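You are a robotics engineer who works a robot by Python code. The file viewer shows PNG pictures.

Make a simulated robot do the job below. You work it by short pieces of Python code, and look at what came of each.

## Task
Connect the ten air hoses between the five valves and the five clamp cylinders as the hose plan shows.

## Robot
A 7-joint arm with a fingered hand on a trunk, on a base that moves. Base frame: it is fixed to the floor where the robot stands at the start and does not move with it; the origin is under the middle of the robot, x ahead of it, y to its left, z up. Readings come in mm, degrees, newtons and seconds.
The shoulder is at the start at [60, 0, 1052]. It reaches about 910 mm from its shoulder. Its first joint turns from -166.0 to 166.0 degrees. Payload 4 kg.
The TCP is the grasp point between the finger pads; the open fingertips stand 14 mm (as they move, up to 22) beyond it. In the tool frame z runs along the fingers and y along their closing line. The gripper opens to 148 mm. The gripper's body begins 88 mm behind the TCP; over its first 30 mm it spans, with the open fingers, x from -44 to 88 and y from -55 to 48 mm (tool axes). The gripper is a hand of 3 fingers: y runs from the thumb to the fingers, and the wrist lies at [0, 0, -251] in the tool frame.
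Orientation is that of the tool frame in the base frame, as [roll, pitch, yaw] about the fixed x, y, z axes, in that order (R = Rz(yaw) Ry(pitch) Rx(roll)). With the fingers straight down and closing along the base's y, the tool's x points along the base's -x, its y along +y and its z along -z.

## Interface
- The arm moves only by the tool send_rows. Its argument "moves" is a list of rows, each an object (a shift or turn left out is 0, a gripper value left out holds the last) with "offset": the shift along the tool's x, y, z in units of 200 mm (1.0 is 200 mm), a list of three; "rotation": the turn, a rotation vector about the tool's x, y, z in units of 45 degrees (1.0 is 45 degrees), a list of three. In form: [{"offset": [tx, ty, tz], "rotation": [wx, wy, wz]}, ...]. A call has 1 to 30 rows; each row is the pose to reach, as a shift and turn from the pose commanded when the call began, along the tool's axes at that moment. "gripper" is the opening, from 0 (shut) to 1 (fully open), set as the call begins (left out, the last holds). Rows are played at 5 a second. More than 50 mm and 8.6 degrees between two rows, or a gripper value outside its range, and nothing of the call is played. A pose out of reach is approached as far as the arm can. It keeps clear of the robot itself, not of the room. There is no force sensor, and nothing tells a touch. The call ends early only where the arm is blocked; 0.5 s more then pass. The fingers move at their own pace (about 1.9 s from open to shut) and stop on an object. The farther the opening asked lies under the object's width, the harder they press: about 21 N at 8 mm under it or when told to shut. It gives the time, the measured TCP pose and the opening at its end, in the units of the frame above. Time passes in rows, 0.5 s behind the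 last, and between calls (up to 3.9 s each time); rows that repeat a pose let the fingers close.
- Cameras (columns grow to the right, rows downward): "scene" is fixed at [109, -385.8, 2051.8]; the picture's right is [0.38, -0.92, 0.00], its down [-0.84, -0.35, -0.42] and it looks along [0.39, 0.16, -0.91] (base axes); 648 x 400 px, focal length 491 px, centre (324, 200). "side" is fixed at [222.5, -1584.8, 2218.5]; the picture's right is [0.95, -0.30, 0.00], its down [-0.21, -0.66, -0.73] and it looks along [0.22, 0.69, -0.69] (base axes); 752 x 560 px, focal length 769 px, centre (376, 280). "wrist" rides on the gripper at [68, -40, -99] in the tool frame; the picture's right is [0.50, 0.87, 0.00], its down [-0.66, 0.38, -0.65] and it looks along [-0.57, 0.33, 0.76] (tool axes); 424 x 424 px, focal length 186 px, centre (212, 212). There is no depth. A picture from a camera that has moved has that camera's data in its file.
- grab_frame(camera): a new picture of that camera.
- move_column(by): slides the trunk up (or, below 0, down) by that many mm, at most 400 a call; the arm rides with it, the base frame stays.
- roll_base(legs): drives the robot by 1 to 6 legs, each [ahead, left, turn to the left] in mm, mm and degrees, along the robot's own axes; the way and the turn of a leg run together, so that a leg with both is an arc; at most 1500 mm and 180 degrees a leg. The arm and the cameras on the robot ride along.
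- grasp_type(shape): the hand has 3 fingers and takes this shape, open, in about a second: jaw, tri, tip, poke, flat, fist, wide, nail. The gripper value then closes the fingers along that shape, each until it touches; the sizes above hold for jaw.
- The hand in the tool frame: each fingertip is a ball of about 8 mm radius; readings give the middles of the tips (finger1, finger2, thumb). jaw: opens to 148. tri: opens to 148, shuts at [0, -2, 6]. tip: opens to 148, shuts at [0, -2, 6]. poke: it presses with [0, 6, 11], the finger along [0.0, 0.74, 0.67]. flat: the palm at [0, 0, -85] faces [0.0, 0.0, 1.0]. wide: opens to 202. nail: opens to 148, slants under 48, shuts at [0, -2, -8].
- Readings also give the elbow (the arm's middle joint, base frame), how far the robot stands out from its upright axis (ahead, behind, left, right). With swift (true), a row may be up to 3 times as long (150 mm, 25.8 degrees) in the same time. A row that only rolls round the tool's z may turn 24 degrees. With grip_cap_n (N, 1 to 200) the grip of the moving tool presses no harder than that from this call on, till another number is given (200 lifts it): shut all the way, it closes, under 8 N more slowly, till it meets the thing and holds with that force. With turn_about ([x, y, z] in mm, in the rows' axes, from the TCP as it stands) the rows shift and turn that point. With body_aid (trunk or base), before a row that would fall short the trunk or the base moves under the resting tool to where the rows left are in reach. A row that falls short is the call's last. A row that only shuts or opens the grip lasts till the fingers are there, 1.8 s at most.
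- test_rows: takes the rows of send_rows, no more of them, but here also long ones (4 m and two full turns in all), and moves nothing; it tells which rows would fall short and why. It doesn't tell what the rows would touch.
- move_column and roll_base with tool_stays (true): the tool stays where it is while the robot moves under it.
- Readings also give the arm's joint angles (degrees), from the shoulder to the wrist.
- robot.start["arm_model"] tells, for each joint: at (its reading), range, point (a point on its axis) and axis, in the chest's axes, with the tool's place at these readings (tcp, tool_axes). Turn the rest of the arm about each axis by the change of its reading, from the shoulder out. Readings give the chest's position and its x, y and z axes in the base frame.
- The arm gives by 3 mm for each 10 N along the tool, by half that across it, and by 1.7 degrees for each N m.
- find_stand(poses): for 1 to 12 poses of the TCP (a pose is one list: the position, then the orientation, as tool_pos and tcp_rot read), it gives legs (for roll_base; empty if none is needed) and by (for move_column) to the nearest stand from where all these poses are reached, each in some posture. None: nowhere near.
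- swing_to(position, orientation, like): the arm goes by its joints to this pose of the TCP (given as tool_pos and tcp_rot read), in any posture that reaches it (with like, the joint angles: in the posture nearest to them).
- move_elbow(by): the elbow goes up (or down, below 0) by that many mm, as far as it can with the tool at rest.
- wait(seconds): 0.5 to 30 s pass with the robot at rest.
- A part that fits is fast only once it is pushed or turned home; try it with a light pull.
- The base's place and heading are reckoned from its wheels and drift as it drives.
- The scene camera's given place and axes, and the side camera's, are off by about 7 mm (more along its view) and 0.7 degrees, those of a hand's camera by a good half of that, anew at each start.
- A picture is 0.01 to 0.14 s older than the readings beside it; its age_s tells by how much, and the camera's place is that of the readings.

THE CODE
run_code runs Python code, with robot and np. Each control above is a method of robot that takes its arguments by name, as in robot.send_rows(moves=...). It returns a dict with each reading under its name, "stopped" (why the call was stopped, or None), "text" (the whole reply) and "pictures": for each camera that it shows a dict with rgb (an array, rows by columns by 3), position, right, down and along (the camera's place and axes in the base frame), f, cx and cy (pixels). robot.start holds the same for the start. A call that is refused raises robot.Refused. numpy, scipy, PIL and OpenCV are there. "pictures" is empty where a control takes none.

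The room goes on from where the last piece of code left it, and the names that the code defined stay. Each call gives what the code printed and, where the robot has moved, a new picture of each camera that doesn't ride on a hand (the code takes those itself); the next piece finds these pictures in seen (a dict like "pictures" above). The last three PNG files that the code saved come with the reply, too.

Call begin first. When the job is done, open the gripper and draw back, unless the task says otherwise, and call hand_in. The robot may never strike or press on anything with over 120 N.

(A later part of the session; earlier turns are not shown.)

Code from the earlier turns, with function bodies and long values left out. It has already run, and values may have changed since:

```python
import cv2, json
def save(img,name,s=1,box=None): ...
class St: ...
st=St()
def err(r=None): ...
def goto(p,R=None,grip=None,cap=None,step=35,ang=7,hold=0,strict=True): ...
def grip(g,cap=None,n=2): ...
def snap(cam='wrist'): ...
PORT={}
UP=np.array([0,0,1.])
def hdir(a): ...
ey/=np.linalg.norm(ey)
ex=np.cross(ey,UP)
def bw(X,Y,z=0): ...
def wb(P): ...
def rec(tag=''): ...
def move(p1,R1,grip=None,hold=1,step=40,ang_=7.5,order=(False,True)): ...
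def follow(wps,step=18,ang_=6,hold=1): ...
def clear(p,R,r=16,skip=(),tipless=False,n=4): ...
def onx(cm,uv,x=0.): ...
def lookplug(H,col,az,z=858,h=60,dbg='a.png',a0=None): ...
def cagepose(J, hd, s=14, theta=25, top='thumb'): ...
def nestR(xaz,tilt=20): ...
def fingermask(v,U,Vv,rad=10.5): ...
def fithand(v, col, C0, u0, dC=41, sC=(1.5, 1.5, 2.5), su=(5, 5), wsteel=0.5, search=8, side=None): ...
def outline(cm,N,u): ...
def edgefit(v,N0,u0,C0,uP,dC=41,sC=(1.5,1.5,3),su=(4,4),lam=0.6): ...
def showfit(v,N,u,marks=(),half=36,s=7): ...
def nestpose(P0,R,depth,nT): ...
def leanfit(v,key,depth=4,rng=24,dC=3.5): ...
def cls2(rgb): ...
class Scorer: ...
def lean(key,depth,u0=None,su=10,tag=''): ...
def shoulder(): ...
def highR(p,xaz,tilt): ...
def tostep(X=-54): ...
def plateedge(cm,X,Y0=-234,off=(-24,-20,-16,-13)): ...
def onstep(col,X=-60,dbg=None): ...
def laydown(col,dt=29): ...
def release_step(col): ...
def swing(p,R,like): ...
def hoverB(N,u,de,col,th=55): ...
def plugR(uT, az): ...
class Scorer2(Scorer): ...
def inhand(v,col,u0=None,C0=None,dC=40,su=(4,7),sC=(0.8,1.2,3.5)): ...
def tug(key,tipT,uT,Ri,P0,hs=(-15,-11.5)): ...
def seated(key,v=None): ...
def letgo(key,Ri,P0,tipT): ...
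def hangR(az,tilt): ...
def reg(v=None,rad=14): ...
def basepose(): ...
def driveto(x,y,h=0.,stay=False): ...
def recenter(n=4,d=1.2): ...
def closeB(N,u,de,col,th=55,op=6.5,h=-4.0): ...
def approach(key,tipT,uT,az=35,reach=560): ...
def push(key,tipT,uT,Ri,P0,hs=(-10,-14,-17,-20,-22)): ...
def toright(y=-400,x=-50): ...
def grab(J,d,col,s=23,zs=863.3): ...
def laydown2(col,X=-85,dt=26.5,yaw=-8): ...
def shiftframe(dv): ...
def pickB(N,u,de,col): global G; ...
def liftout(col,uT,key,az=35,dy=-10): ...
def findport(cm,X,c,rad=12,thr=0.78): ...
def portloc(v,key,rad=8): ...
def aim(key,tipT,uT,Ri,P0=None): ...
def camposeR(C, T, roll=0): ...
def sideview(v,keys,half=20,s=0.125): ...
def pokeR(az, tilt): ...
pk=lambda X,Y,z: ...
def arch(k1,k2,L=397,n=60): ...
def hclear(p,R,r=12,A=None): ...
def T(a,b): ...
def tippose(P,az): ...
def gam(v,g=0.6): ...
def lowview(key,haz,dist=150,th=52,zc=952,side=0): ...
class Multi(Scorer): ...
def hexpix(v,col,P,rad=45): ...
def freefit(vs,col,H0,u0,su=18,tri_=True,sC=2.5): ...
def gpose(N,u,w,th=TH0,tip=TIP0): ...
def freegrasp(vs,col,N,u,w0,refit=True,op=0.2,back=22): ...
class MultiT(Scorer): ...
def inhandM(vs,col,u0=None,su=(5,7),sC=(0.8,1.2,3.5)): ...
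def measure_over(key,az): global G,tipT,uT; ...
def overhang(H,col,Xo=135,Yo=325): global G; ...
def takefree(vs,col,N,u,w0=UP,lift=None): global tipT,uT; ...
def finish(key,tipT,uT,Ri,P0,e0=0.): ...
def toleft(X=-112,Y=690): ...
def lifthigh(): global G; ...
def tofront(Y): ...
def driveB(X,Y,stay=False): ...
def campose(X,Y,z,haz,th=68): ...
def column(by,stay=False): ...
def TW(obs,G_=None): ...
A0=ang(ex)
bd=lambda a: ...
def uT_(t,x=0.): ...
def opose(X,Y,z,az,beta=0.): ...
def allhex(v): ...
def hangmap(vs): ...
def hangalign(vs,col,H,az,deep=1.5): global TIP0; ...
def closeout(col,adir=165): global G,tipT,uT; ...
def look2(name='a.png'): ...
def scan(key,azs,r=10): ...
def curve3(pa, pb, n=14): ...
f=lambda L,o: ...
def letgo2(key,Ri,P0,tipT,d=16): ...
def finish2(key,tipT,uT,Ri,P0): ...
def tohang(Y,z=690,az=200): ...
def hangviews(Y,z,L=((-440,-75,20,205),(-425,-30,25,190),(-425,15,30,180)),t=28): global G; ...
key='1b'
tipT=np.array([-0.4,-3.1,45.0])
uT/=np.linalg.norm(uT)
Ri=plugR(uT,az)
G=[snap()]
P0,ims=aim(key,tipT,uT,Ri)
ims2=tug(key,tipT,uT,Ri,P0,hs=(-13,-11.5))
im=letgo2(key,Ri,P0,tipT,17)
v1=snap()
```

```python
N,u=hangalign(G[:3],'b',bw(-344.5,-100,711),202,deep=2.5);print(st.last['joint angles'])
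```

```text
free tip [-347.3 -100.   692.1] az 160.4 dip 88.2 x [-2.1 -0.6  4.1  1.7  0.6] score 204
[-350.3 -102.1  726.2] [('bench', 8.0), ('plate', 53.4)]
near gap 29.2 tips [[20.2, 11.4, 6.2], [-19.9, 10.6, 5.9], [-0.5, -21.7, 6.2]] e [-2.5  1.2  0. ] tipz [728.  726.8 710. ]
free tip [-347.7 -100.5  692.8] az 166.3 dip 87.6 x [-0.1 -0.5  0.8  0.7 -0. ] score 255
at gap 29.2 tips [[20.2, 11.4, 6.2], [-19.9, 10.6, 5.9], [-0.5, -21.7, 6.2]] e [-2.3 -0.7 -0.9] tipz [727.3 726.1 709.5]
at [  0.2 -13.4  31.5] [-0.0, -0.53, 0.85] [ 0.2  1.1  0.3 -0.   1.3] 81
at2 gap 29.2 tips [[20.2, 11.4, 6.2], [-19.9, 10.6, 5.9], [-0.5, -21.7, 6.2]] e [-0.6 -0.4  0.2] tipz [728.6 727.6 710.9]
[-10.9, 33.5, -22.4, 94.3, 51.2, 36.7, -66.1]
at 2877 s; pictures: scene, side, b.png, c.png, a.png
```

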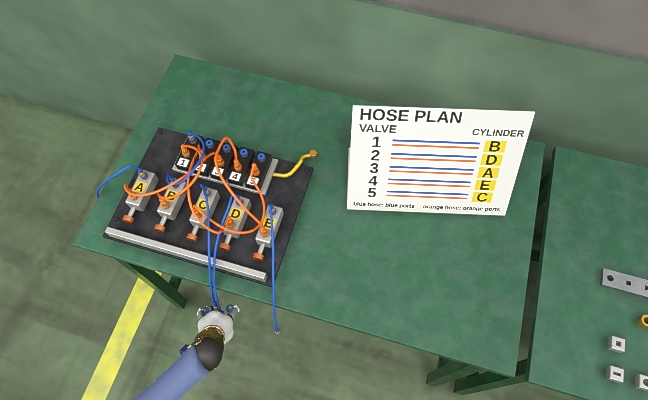

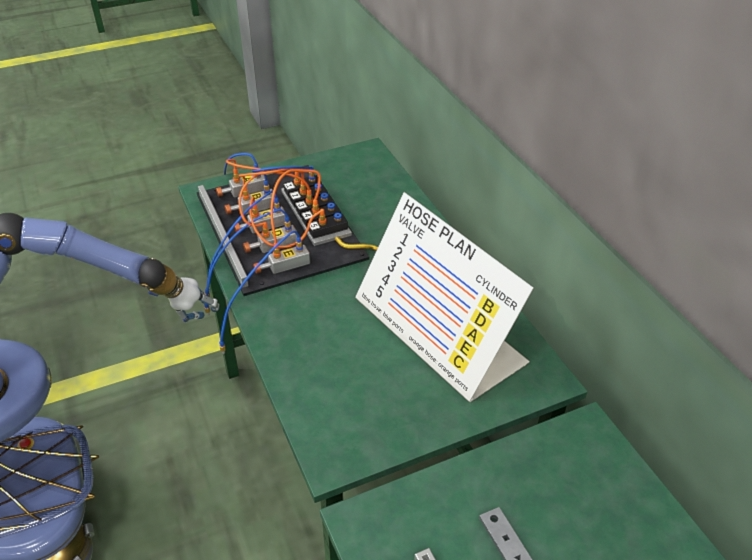

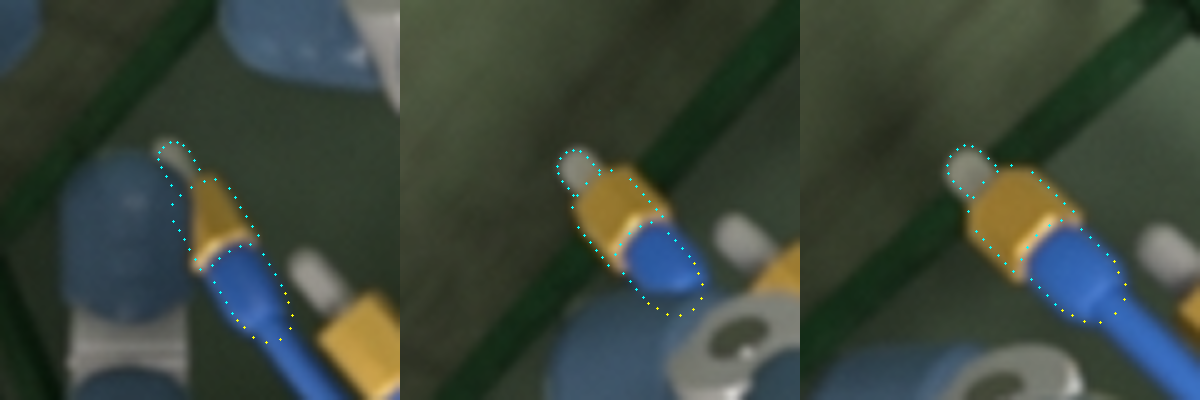

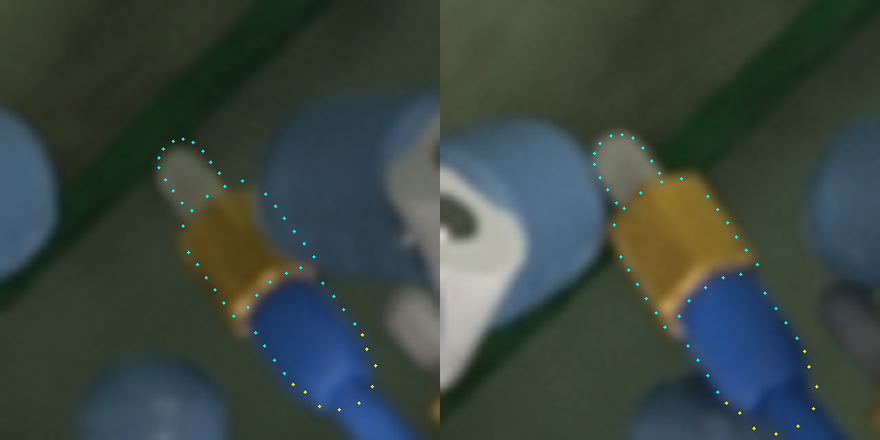

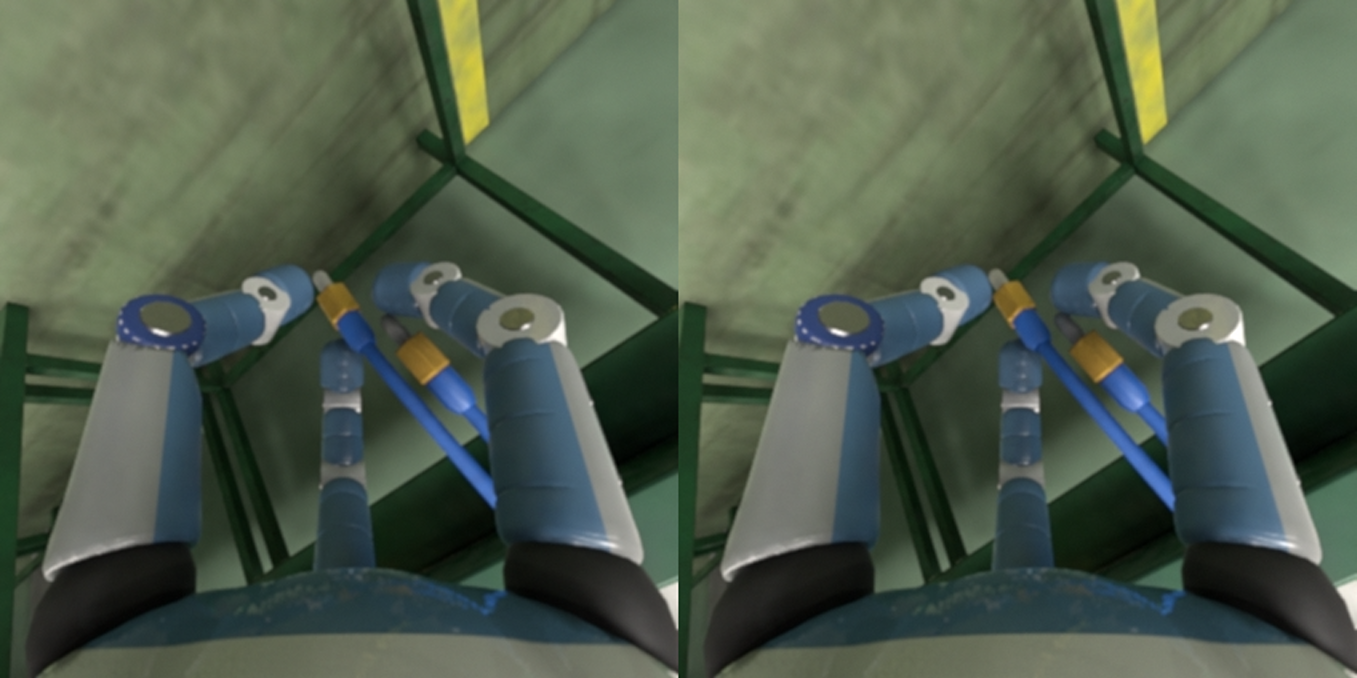

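```python
goto(st.p-UP*1.5,st.R,step=2,hold=1)
grip(6.5/148,cap=21,n=6);G=[];rec('shut');Rg=st.R.copy()
follow([(st.p+bd(205)*25+UP*12,Rg)],step=6,hold=2);rec('out')
save(np.hstack([g['rgb'] for g in G]),'a.png',1.6)
```

```text
shut gap 15.0 tips [[10.1, 4.9, 4.4], [-10.8, 6.0, 3.6], [-0.1, -10.1, 4.0]] e [-1.6 -0.2  0.8] tipz [725.6 726.4 717.9]
out gap 15.1 tips [[10.3, 6.9, 3.3], [-10.8, 6.0, 3.6], [-0.1, -10.1, 4.0]] e [-0.1 -0.1 -0.6] tipz [738.2 737.  728.5]
at 2882 s; pictures: scene, side, a.png
```

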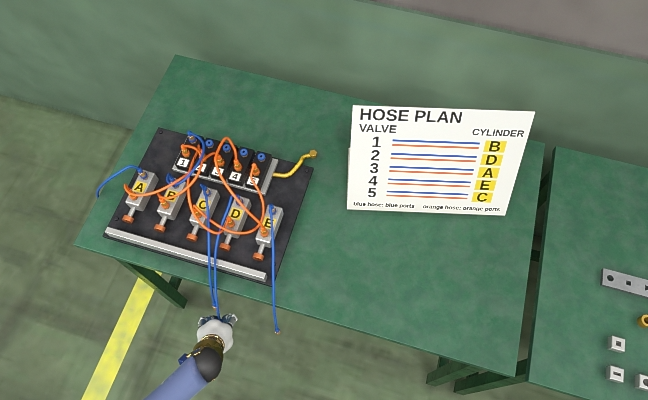

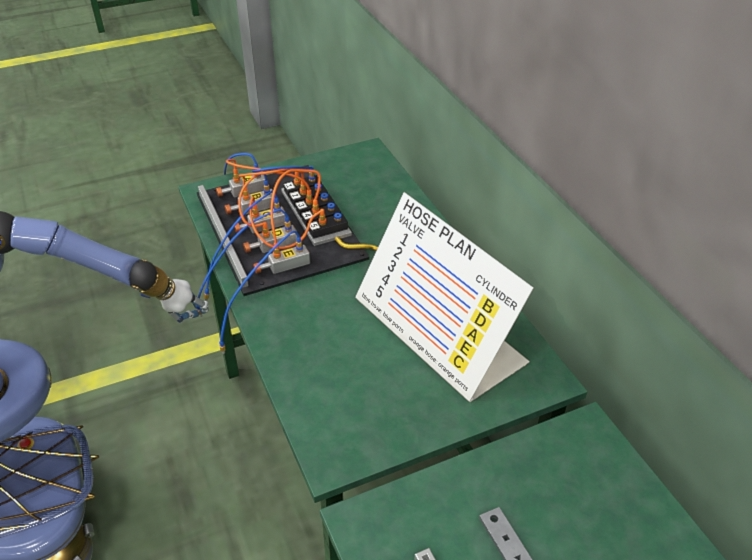

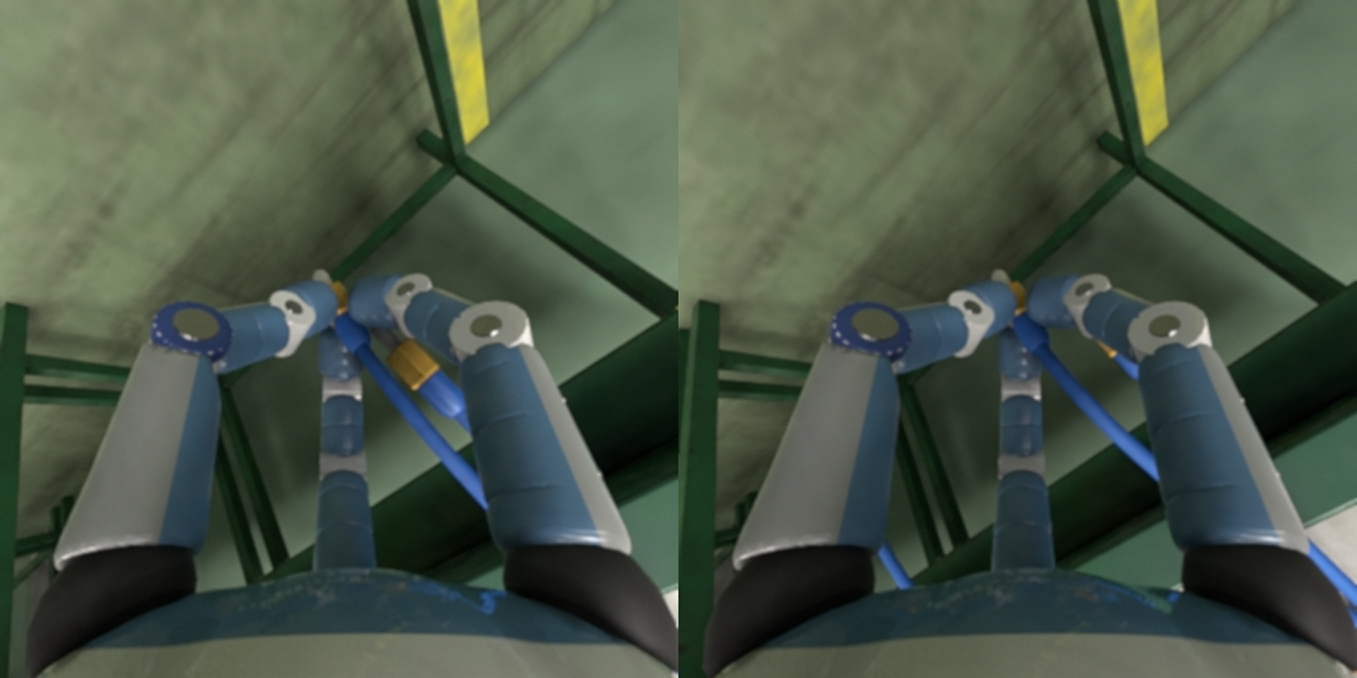

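```python
follow([(st.p+bd(195)*25+UP*60,Rg)],step=7,hold=2);rec('out')
tipT,uT,im=inhandM([gam(g,0.8) for g in G[1:]],'b',u0=uT_(24));save(im,'b.png')
goto(*opose(-390,-115,800,198),step=8,hold=0);column(110)
goto(*opose(-368,-115,915,192),step=8,hold=0);column(90);v1=snap()
save(v1['rgb'],'a.png',2);print(st.last['trunk travel left (down, up)'])
```

```text
out gap 14.6 tips [[10.3, 6.9, 3.3], [-10.8, 6.0, 3.6], [-0.1, -10.1, 4.0]] e [-0.7  1.   0.4] tipz [799.2 798.  789.5]
inhand tip [ -0.7 -11.8  35.1] u [0.0, -0.44, 0.9] x [-0.6 -0.5 -2.3  0.3 -1.8] score 48
column [-380.0, 210.0] [-21.7, 22.1, -34.7, 91.3, 32.0, 50.5, -44.7] [-395.7 -115.3  946.7]
column [-470.0, 120.0] [-23.2, 25.7, -36.9, 85.7, 31.5, 51.7, -36.7] [-371.5 -114.4 1041.9]
[-470.0, 120.0]
at 2891 s; pictures: scene, side, b.png, a.png
```

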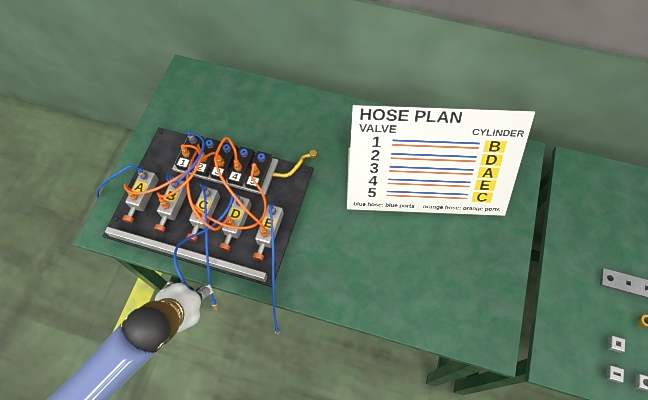

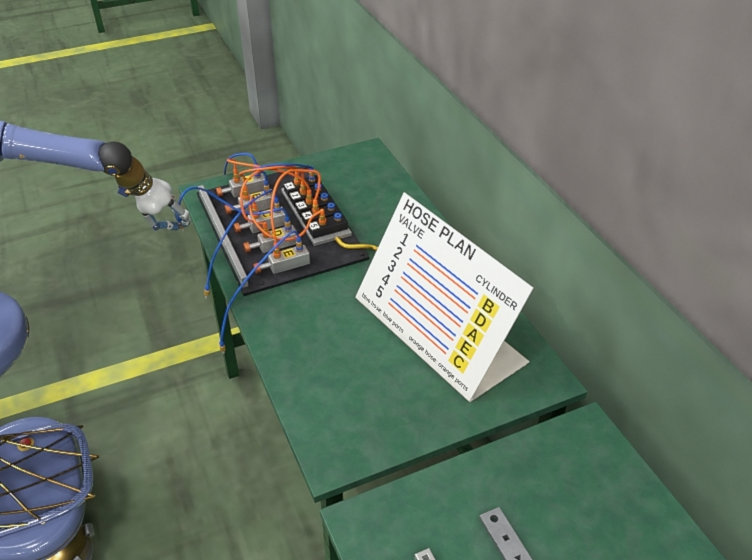

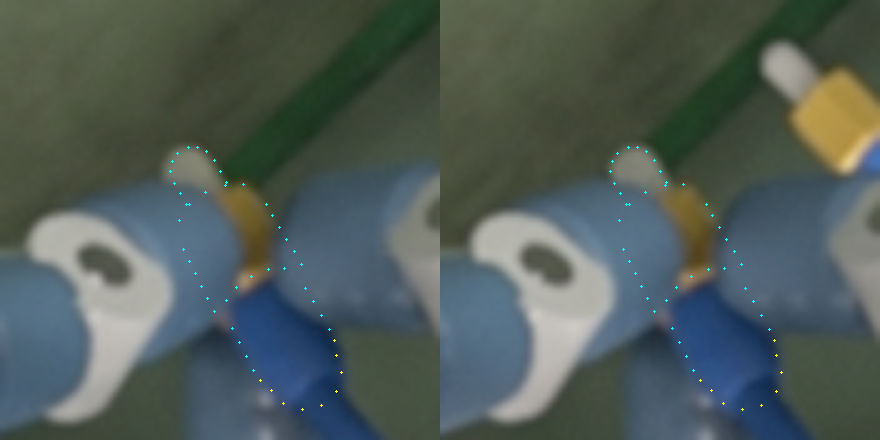

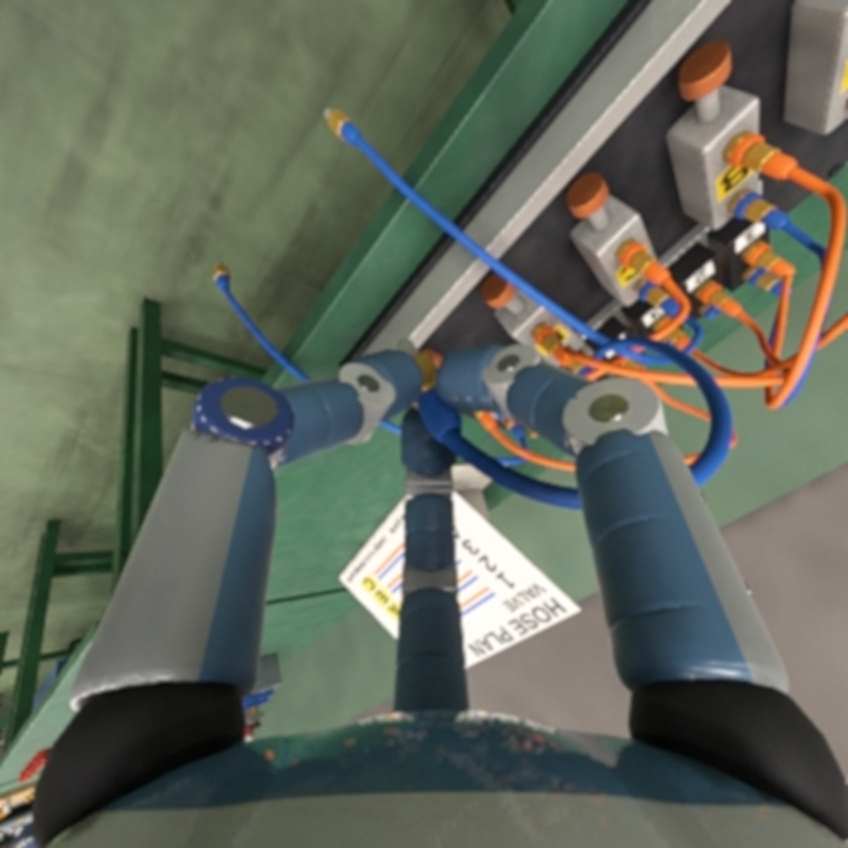

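```python
a=seen['scene']['rgb'][110:345,90:320]
save(cv2.resize(a,None,fx=4.5,fy=4.5,interpolation=cv2.INTER_CUBIC),'a.png',1)
```

```text
at 2891 s; pictures: a.png
```

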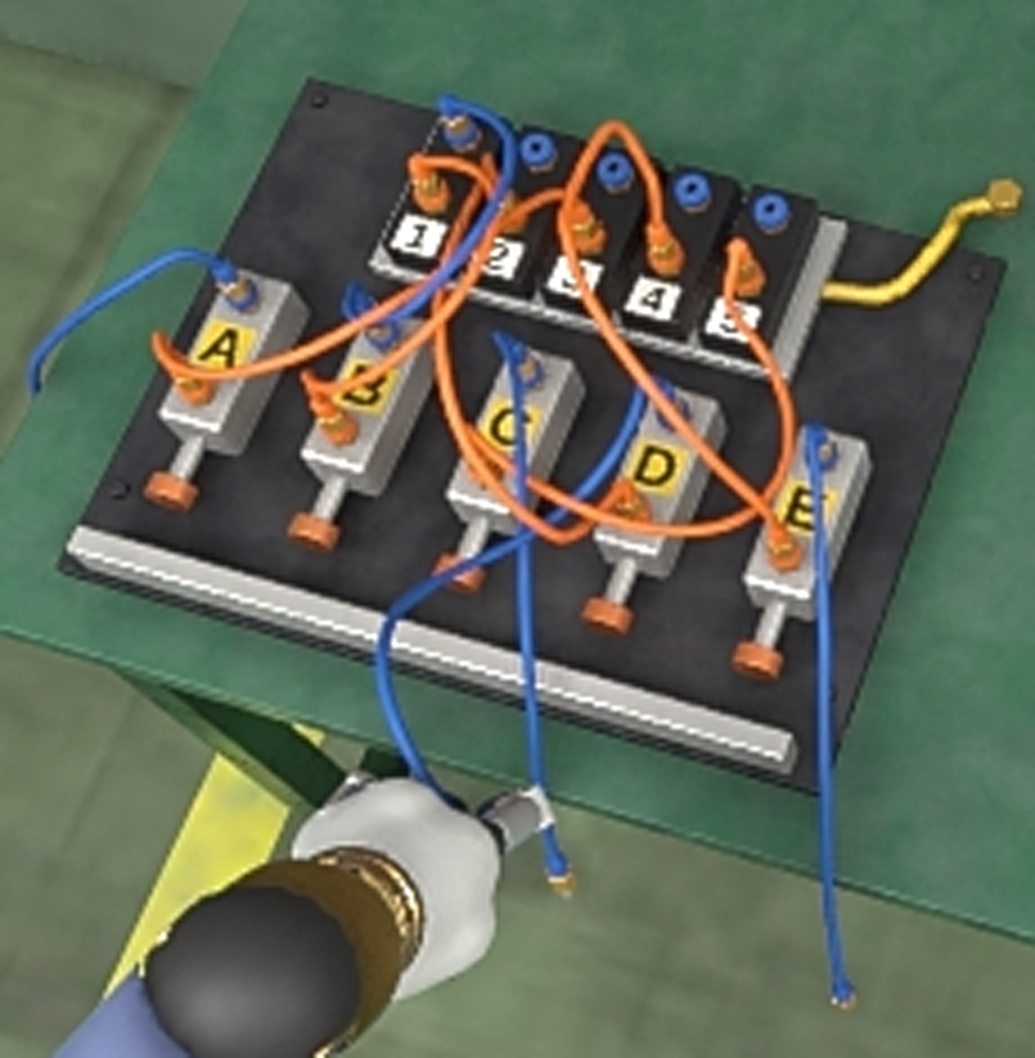

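```python
goto(*opose(-345,-100,1010,186),step=8,hold=0);column(60)
driveB(-880,-30,stay=True);column(55)
follow([opose(-290,-50,1095,168),opose(-220,5,1105,138)],step=12,ang_=4,hold=1);v1=snap();print(wb(st.p),err(),st.last['joint angles'],st.last['finger_gap'])
driveB(-720,40,stay=True)
follow([opose(-150,45,1105,108)],step=12,ang_=4,hold=1)
v2=snap();print(wb(st.p),err(),st.last['joint angles'],st.last['finger_gap'])
save(np.hstack([v1['rgb'],v2['rgb']]),'a.png',1.6)
```

```text
column [-530.0, 60.0] [-26.5, 29.7, -39.2, 79.6, 29.1, 53.2, -25.3] [-349.6  -98.9 1106.5]
base [-290.3, -40.8, 5.3]
column [-582.0, 8.0] [-31.6, 5.2, -44.1, 109.4, 16.5, 43.3, -29.0] [-351.4 -101.7 1161.6]
[-222.9    8.8 1141.7] (array([0.5, 0.7, 0.9]), array([ 0.1, -0.1,  0.3])) [-43.9, 40.6, -51.5, 72.6, 14.3, 60.1, 40.4] 14.2
base [-139.4, 45.1, 5.5]
[-150.6   49.7 1141.7] (array([-0.6, -0.5, -0.3]), array([0.1, 0.1, 0.2])) [-56.2, 38.4, -63.8, 84.4, 10.4, 67.6, 67.8] 14.1
at 2909 s; pictures: scene, side, a.png
```

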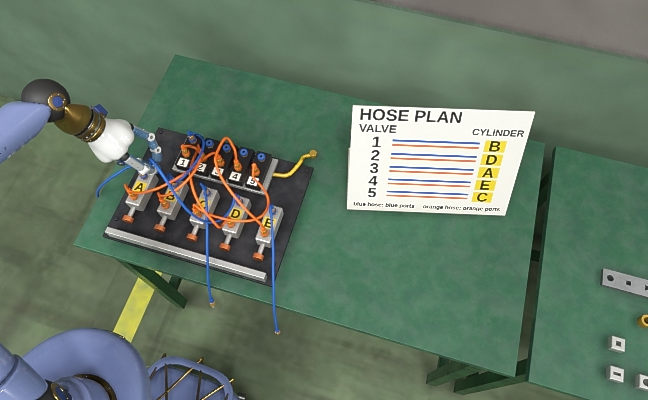

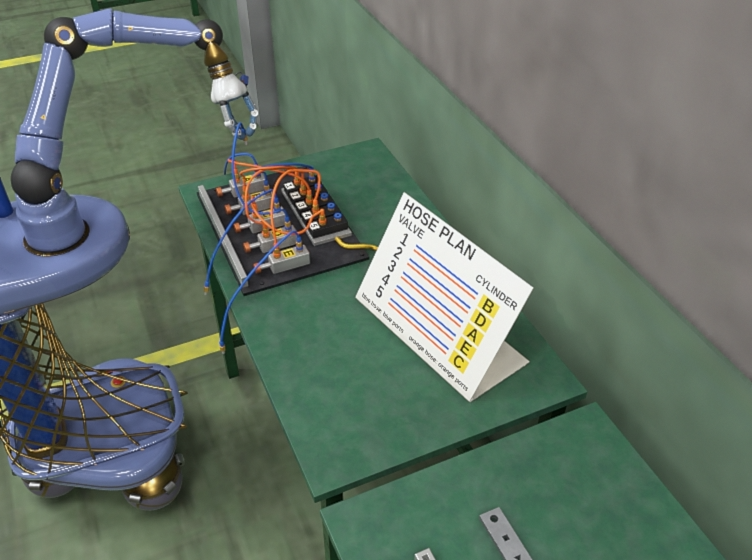

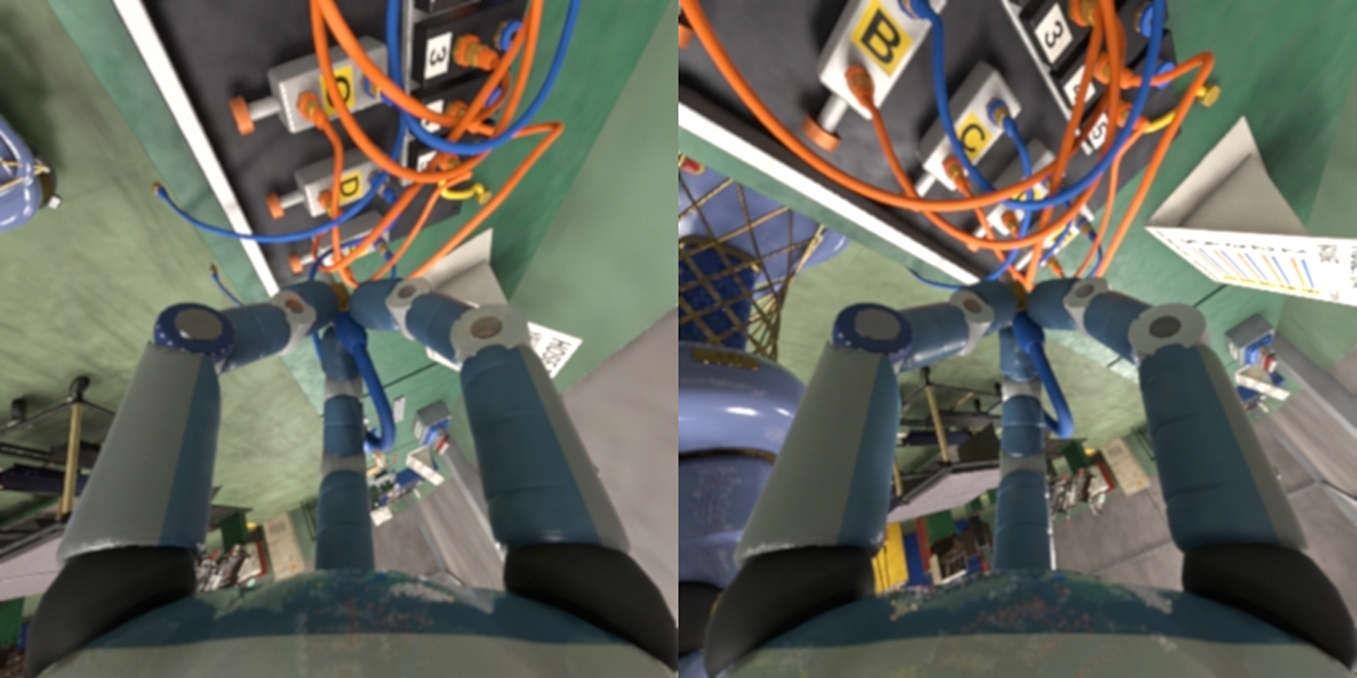

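```python
driveB(-580,70,stay=True)
follow([opose(-80,55,1100,85),opose(-15,55,1075,62)],step=10,ang_=4,hold=1);v1=snap();print(wb(st.p),err(),st.last['joint angles'],st.last['finger_gap'])
save(v1['rgb'],'a.png',2)
```

```text
base [3.6, 99.6, 5.4]
[ -12.    58.7 1111.7] (array([ 0.2,  0.7, -0.5]), array([-0.2,  0. , -0. ])) [-41.0, 54.4, -65.5, 64.8, 22.6, 92.3, 101.8] 14.2
at 2917 s; pictures: scene, side, a.png
```

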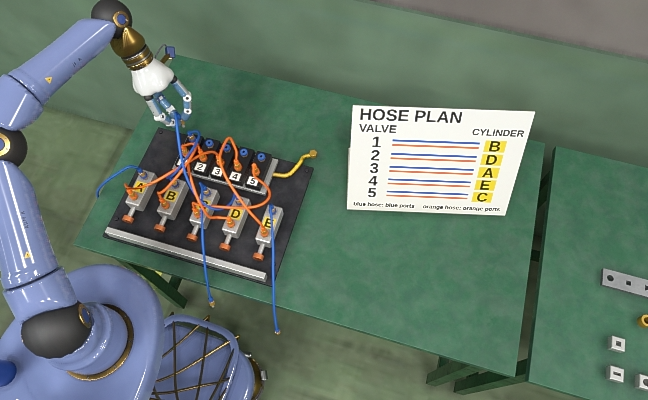

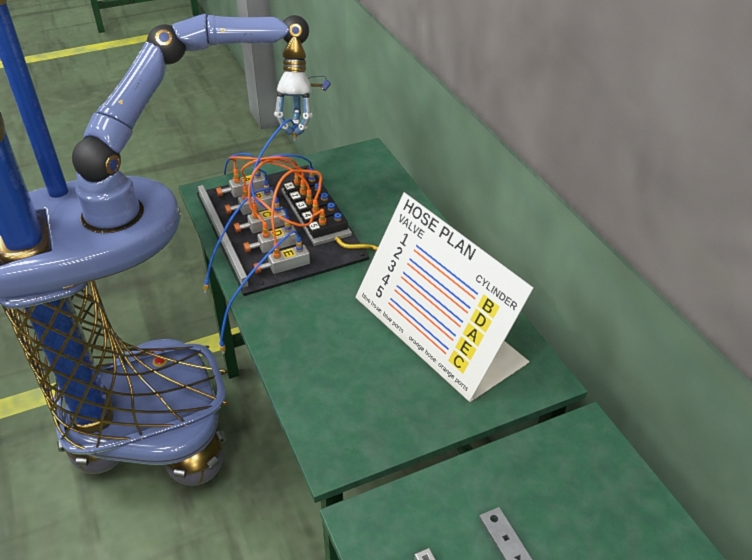

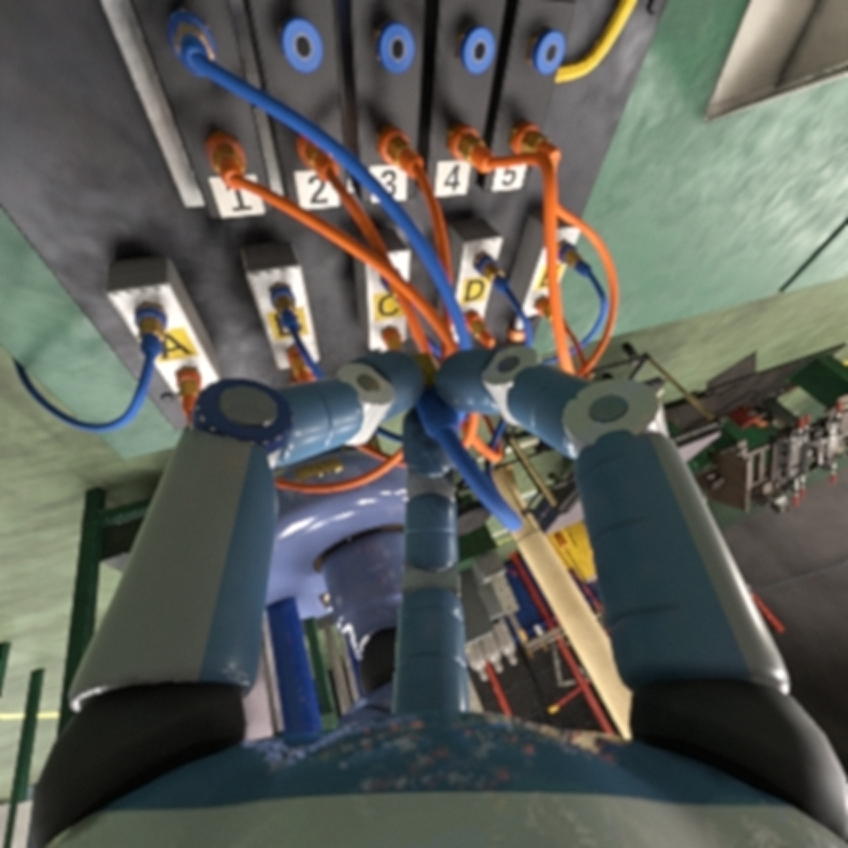

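```python
follow([opose(35,48,1040,52),opose(55,42,990,48)],step=8,ang_=4,hold=1);print(wb(st.p),err(),st.last['joint angles'],st.last['finger_gap'])
recenter();reg(rad=24)
key='2b';az=48+A0
goto(*tippose(PORT[key]+UP*30+ex*4,az),step=8,hold=1)
t2,u2,im=measure_over(key,az);print(tipT,uT,t2,u2);save(im,'b.png');save(G[-1]['rgb'],'a.png',2)
```

```text
[  58.8   44.9 1026.7] (array([ 0.6,  0.6, -1.5]), array([-0.2,  0.1,  0.1])) [-16.0, 74.9, -57.3, 21.7, 33.2, 108.4, 123.9] 14.6
recenter [-0.6  0.8 -0.6] [-0.16, 0.06, 0.08]
reg n 4 [2.7 1.4 0.6] [-0.05, -0.01, 0.29] T -0.6 [-8.2 27.7  0. ]
mean err [ 2.  -0.3  0.1]
inhand tip [-0.9 -9.9 35.5] u [0.01, -0.34, 0.94] x [-1.6 -2.  -2.8  0.1  5.9] score 54
[ -0.7 -11.8  35.1] [ 0.  -0.4  0.9] [-0.9 -9.9 35.5] [ 0.  -0.3  0.9]
at 2931 s; pictures: scene, side, b.png, a.png
```

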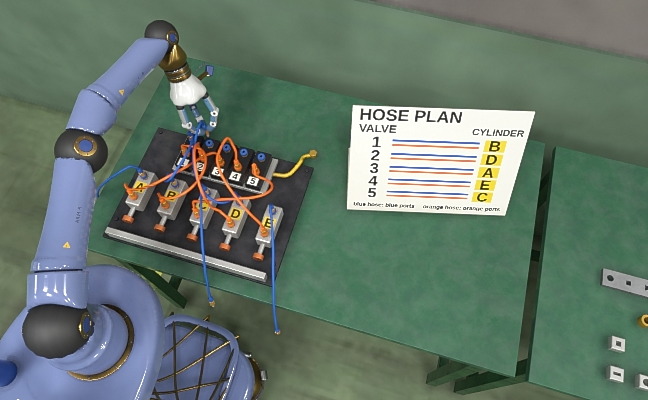

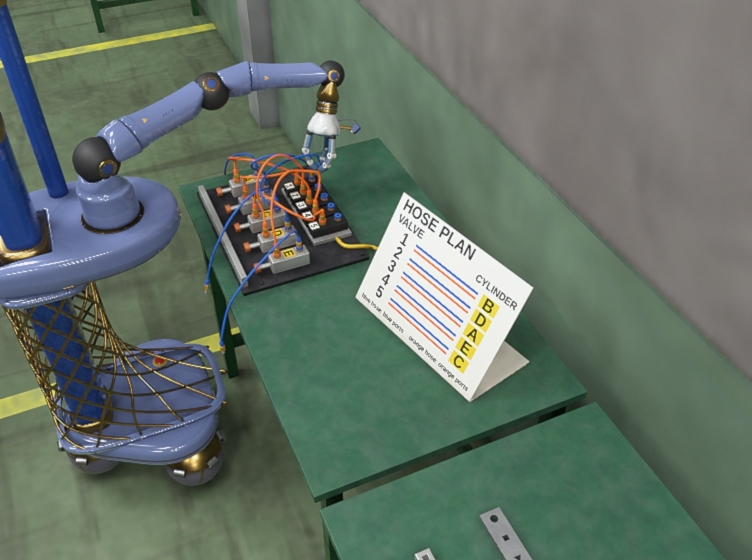

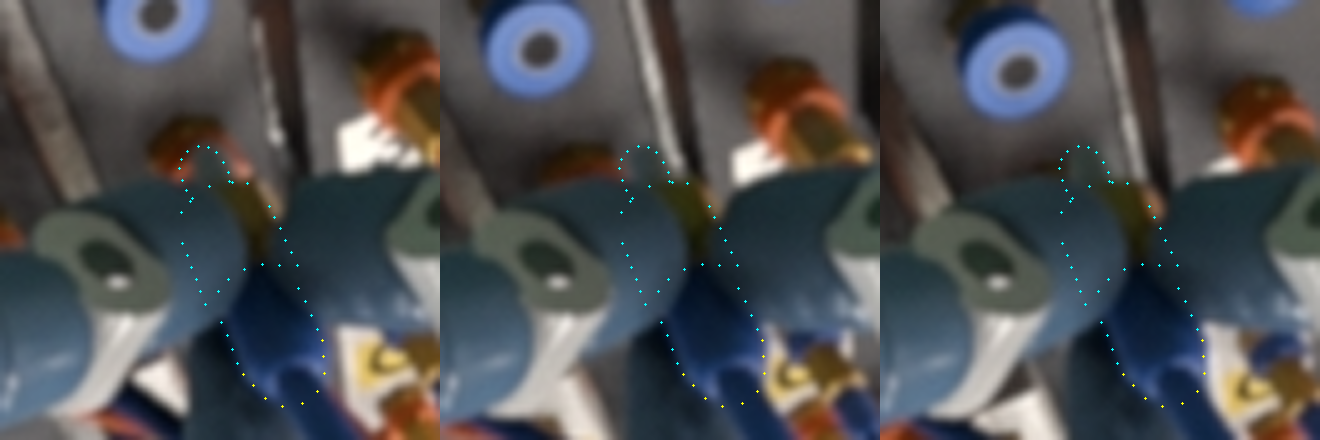

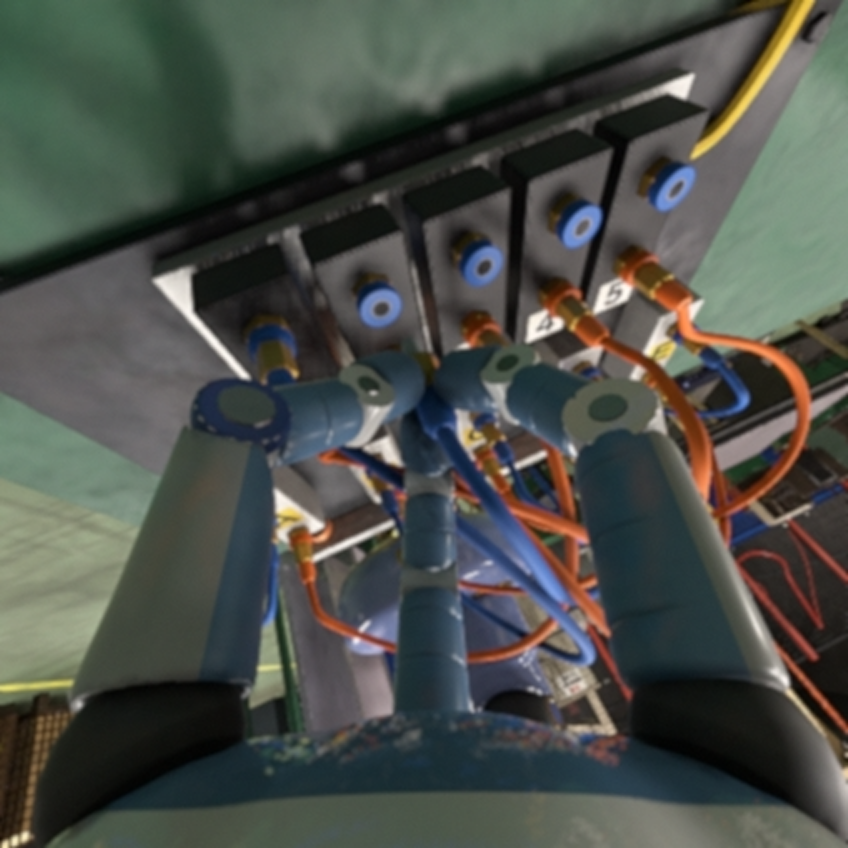

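```python
tipT,uT=t2,u2;Ri=plugR(uT,az);print(clear(PORT[key]-UP*17-Ri@tipT,Ri,10))
P0,ims=aim(key,tipT,uT,Ri);save(np.hstack(ims),'b.png');print(err(),st.last['joint angles'])
```

```text
[('p2b', 1.5), ('plug2o', 9.7), ('valves', 15.8), ('plug1b', 16.7)]
+3 gap 15.0 tips [[10.5, 6.7, 4.2], [-9.5, 5.2, 3.8], [0.4, -10.6, 3.1]] e [ 2.4 -1.2 -1.5] tipz [953.5 953.4 948.7]
port [-2.1  0.3  0.6] [-0.3 -0.5  0.8] 3
-2 gap 15.0 tips [[10.5, 6.7, 4.2], [-9.5, 5.2, 3.8], [-0.3, -9.8, 4.0]] e [ 1.4  0.5 -2.5] tipz [947.4 947.3 942. ]
-6 gap 15.0 tips [[10.5, 6.7, 4.2], [-9.5, 5.2, 3.8], [-0.3, -9.8, 4.0]] e [1.6 0.3 0. ] tipz [945.9 945.9 940.5]
(array([1.6, 0.3, 0. ]), array([ 0. , -0. , -0.2])) [-26.4, 70.6, -54.4, 52.1, 34.3, 86.2, 118.4]
at 2936 s; pictures: scene, side, b.png
```

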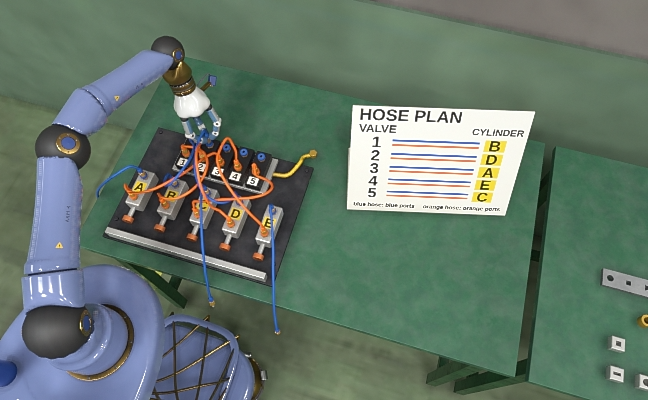

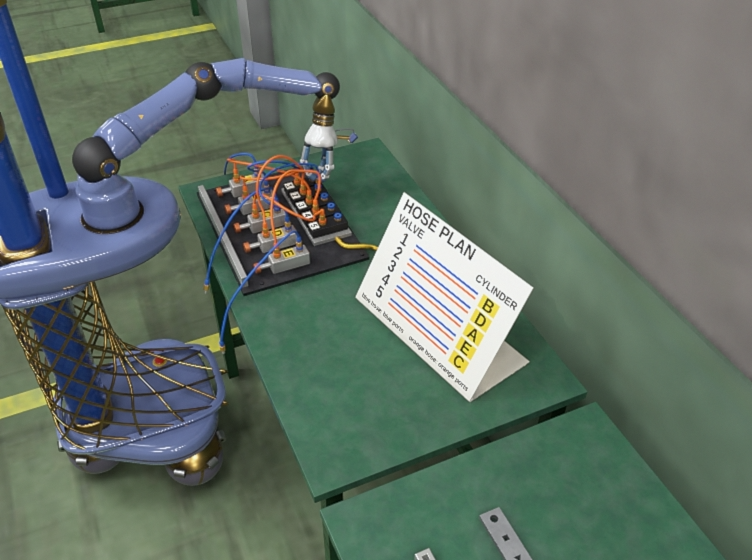

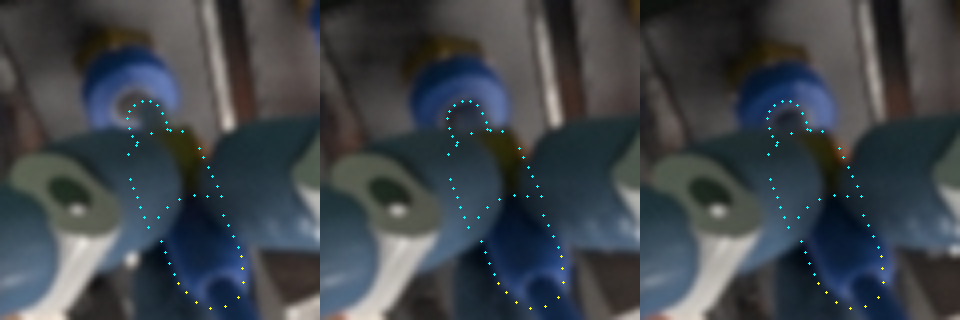

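```python
ims,D=push(key,tipT,uT,Ri,P0,hs=(-10,-14,-17,-20,-22,-24,-26))
d=min(D[-1][2],20);ims2=tug(key,tipT,uT,Ri,P0,hs=(-d-2,-d+2,-d+4))
save(np.hstack([cv2.resize(i,(180,180)) for i in ims[-5:]+ims2]),'a.png',1.0)
```

```text
high force
cmd,lag,depth [(-10, np.float64(0.5), np.float64(9.5)), (-14, np.float64(2.7), np.float64(11.3)), (-17, np.float64(4.0), np.float64(13.0)), (-20, np.float64(6.3), np.float64(13.7)), (-22, np.float64(4.2), np.float64(17.8)), (-24, np.float64(5.9), np.float64(18.1)), (-26, np.float64(8.1), np.float64(17.9))] gap 15.3
-19.9 gap 15.3 tips [[9.6, 6.4, 3.9], [-9.4, 6.9, 3.1], [0.0, -10.2, 3.4]] e [1.4 1.  2.5] tipz [934.6 935.7 929.5]
-15.899999999999999 gap 15.1 tips [[9.6, 6.4, 3.9], [-9.4, 6.9, 3.1], [0.0, -10.2, 3.4]] e [ 1.   0.9 -1.6] tipz [934.5 935.6 929.4]
-13.899999999999999 gap 15.5 tips [[9.6, 6.4, 3.9], [-9.4, 6.9, 3.1], [0.0, -10.2, 3.4]] e [ 0.8  0.7 -3.3] tipz [934.8 935.9 929.7]
at 2945 s; pictures: scene, side, a.png
```

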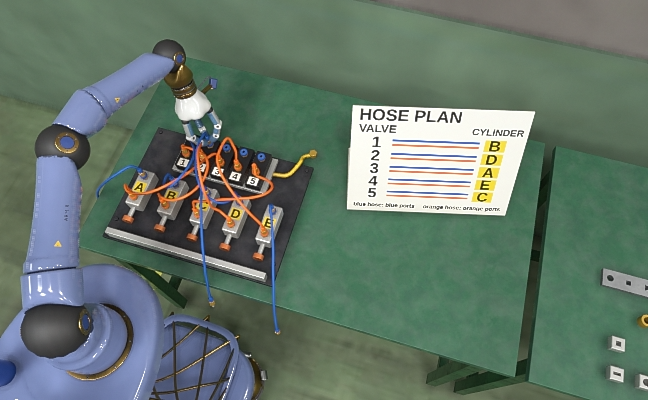

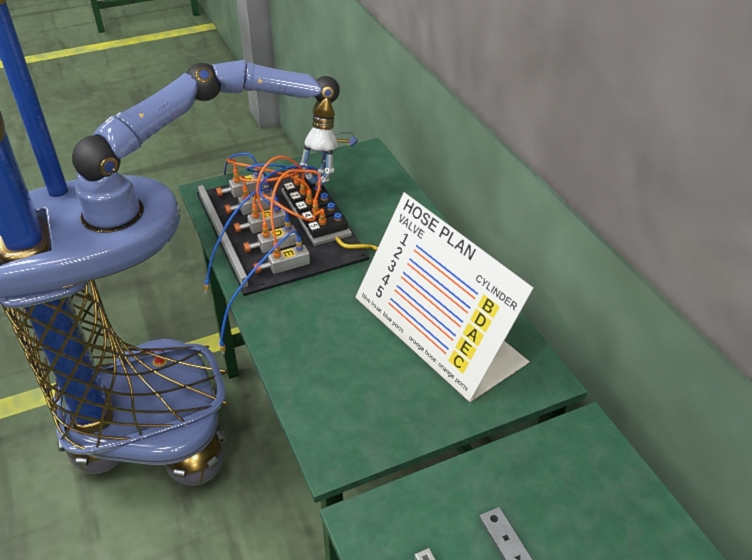

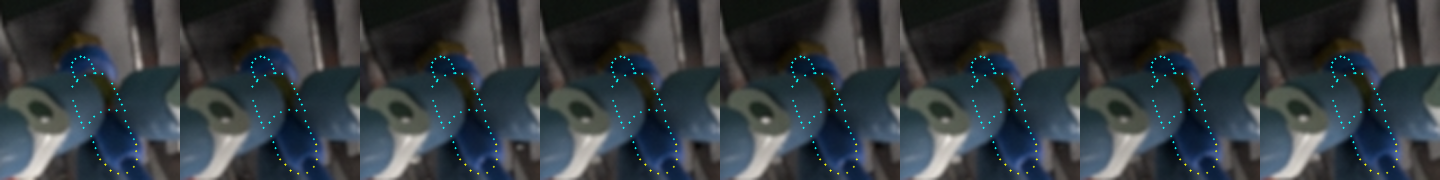

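```python
im=letgo2(key,Ri,P0,tipT,17.5);save(im,'b.png');print(wb(st.p),st.last['joint angles'])
```

```text
seated depth 14.3 score 52 3
[ 64.4  70.7 976.5] [-23.4, 72.9, -55.6, 39.4, 35.8, 94.3, 122.6]
at 2950 s; pictures: scene, side, c.png, b.png
```

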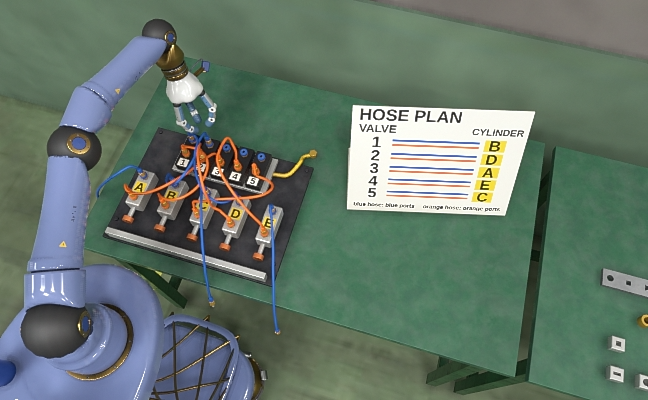

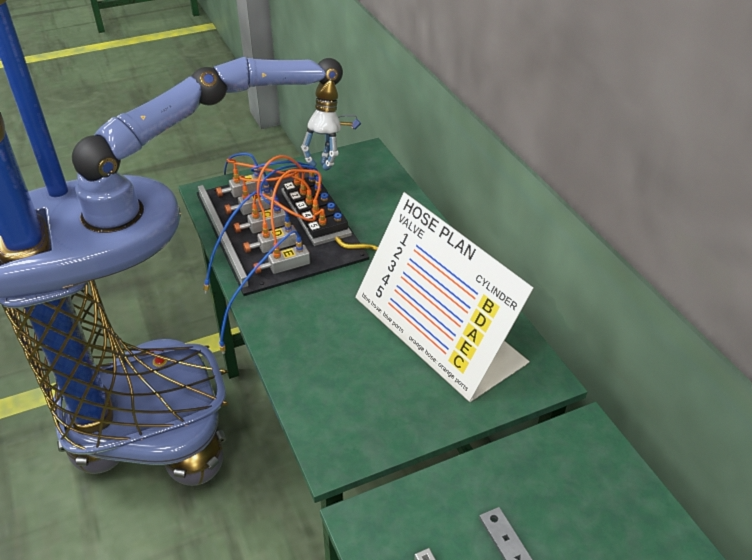

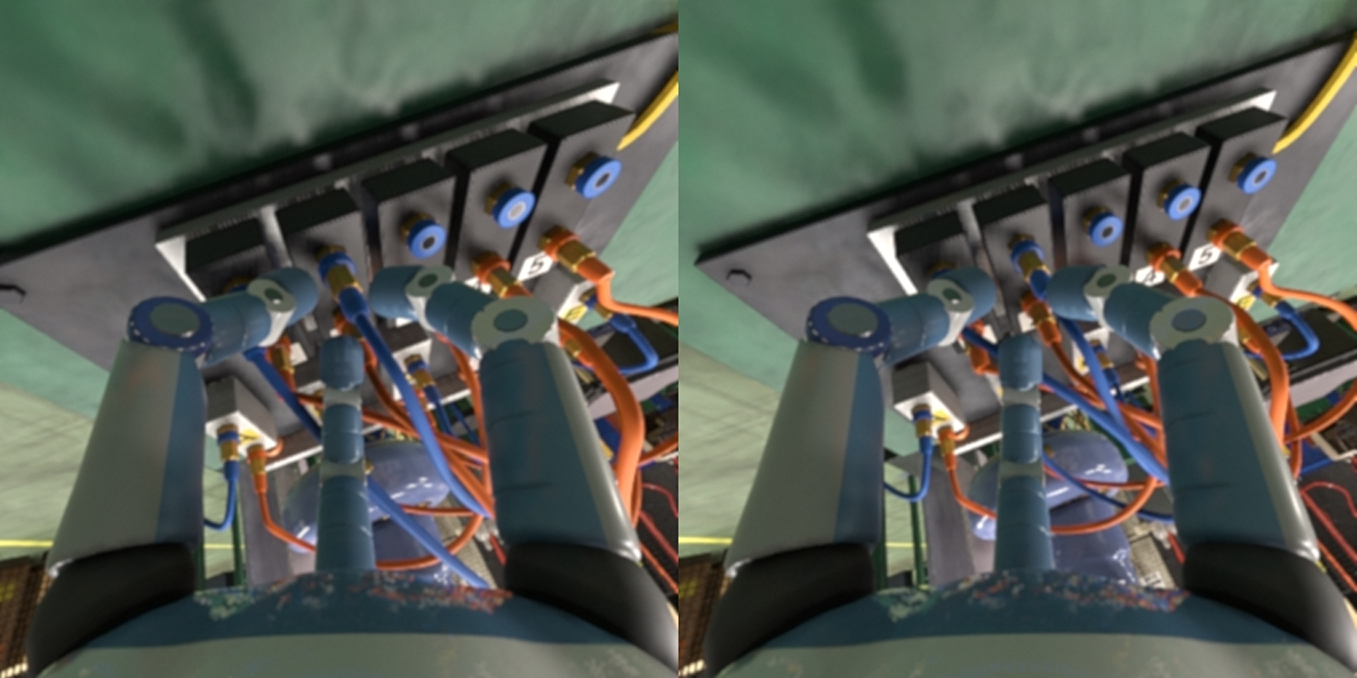

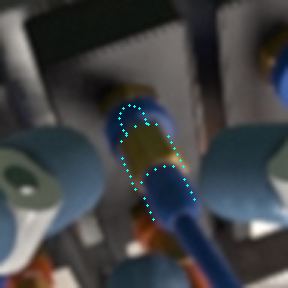

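```python
follow([(bw(58,72,1030),hangR(az,14))],step=10,hold=1);v1=snap()
follow([(bw(30,80,1110),hangR(az+10,8)),(bw(-30,80,1170),hangR(az+25,8))],step=15,hold=0)
b,h=basepose();move(b+hdir(h)*520+UP*1200,hangR(h+140,15),grip=0.2,hold=0,order=(False,))
driveB(-700,150);driveB(-830,520)
move(bw(-300,490,980),hangR(A0+135,22),hold=0,order=(False,));column(-320);recenter()
G=[];rec('v');save(np.hstack([v1['rgb'],G[-1]['rgb']]),'a.png',1.6);print(st.last['joint angles'])
```

```text
base [-135.6, 159.4, 5.7]
base [-312.1, 513.0, 6.0]
column [-262.0, 328.0] [-44.0, 32.2, -46.1, 116.7, 14.7, 25.4, 37.0] [-301.9  488.9  659.5]
recenter [ 0.3  1.2 -0.5] [0.06, -0.05, -0.0]
v gap 28.0 tips [[19.8, 12.0, 6.0], [-20.1, 11.1, 6.2], [-0.2, -21.9, 6.7]] e [-0.5  1.4  0.9] tipz [667.9 667.2 654.5]
[-44.5, 31.2, -47.0, 116.6, 13.9, 26.4, 37.1]
at 2972 s; pictures: scene, side, a.png
```

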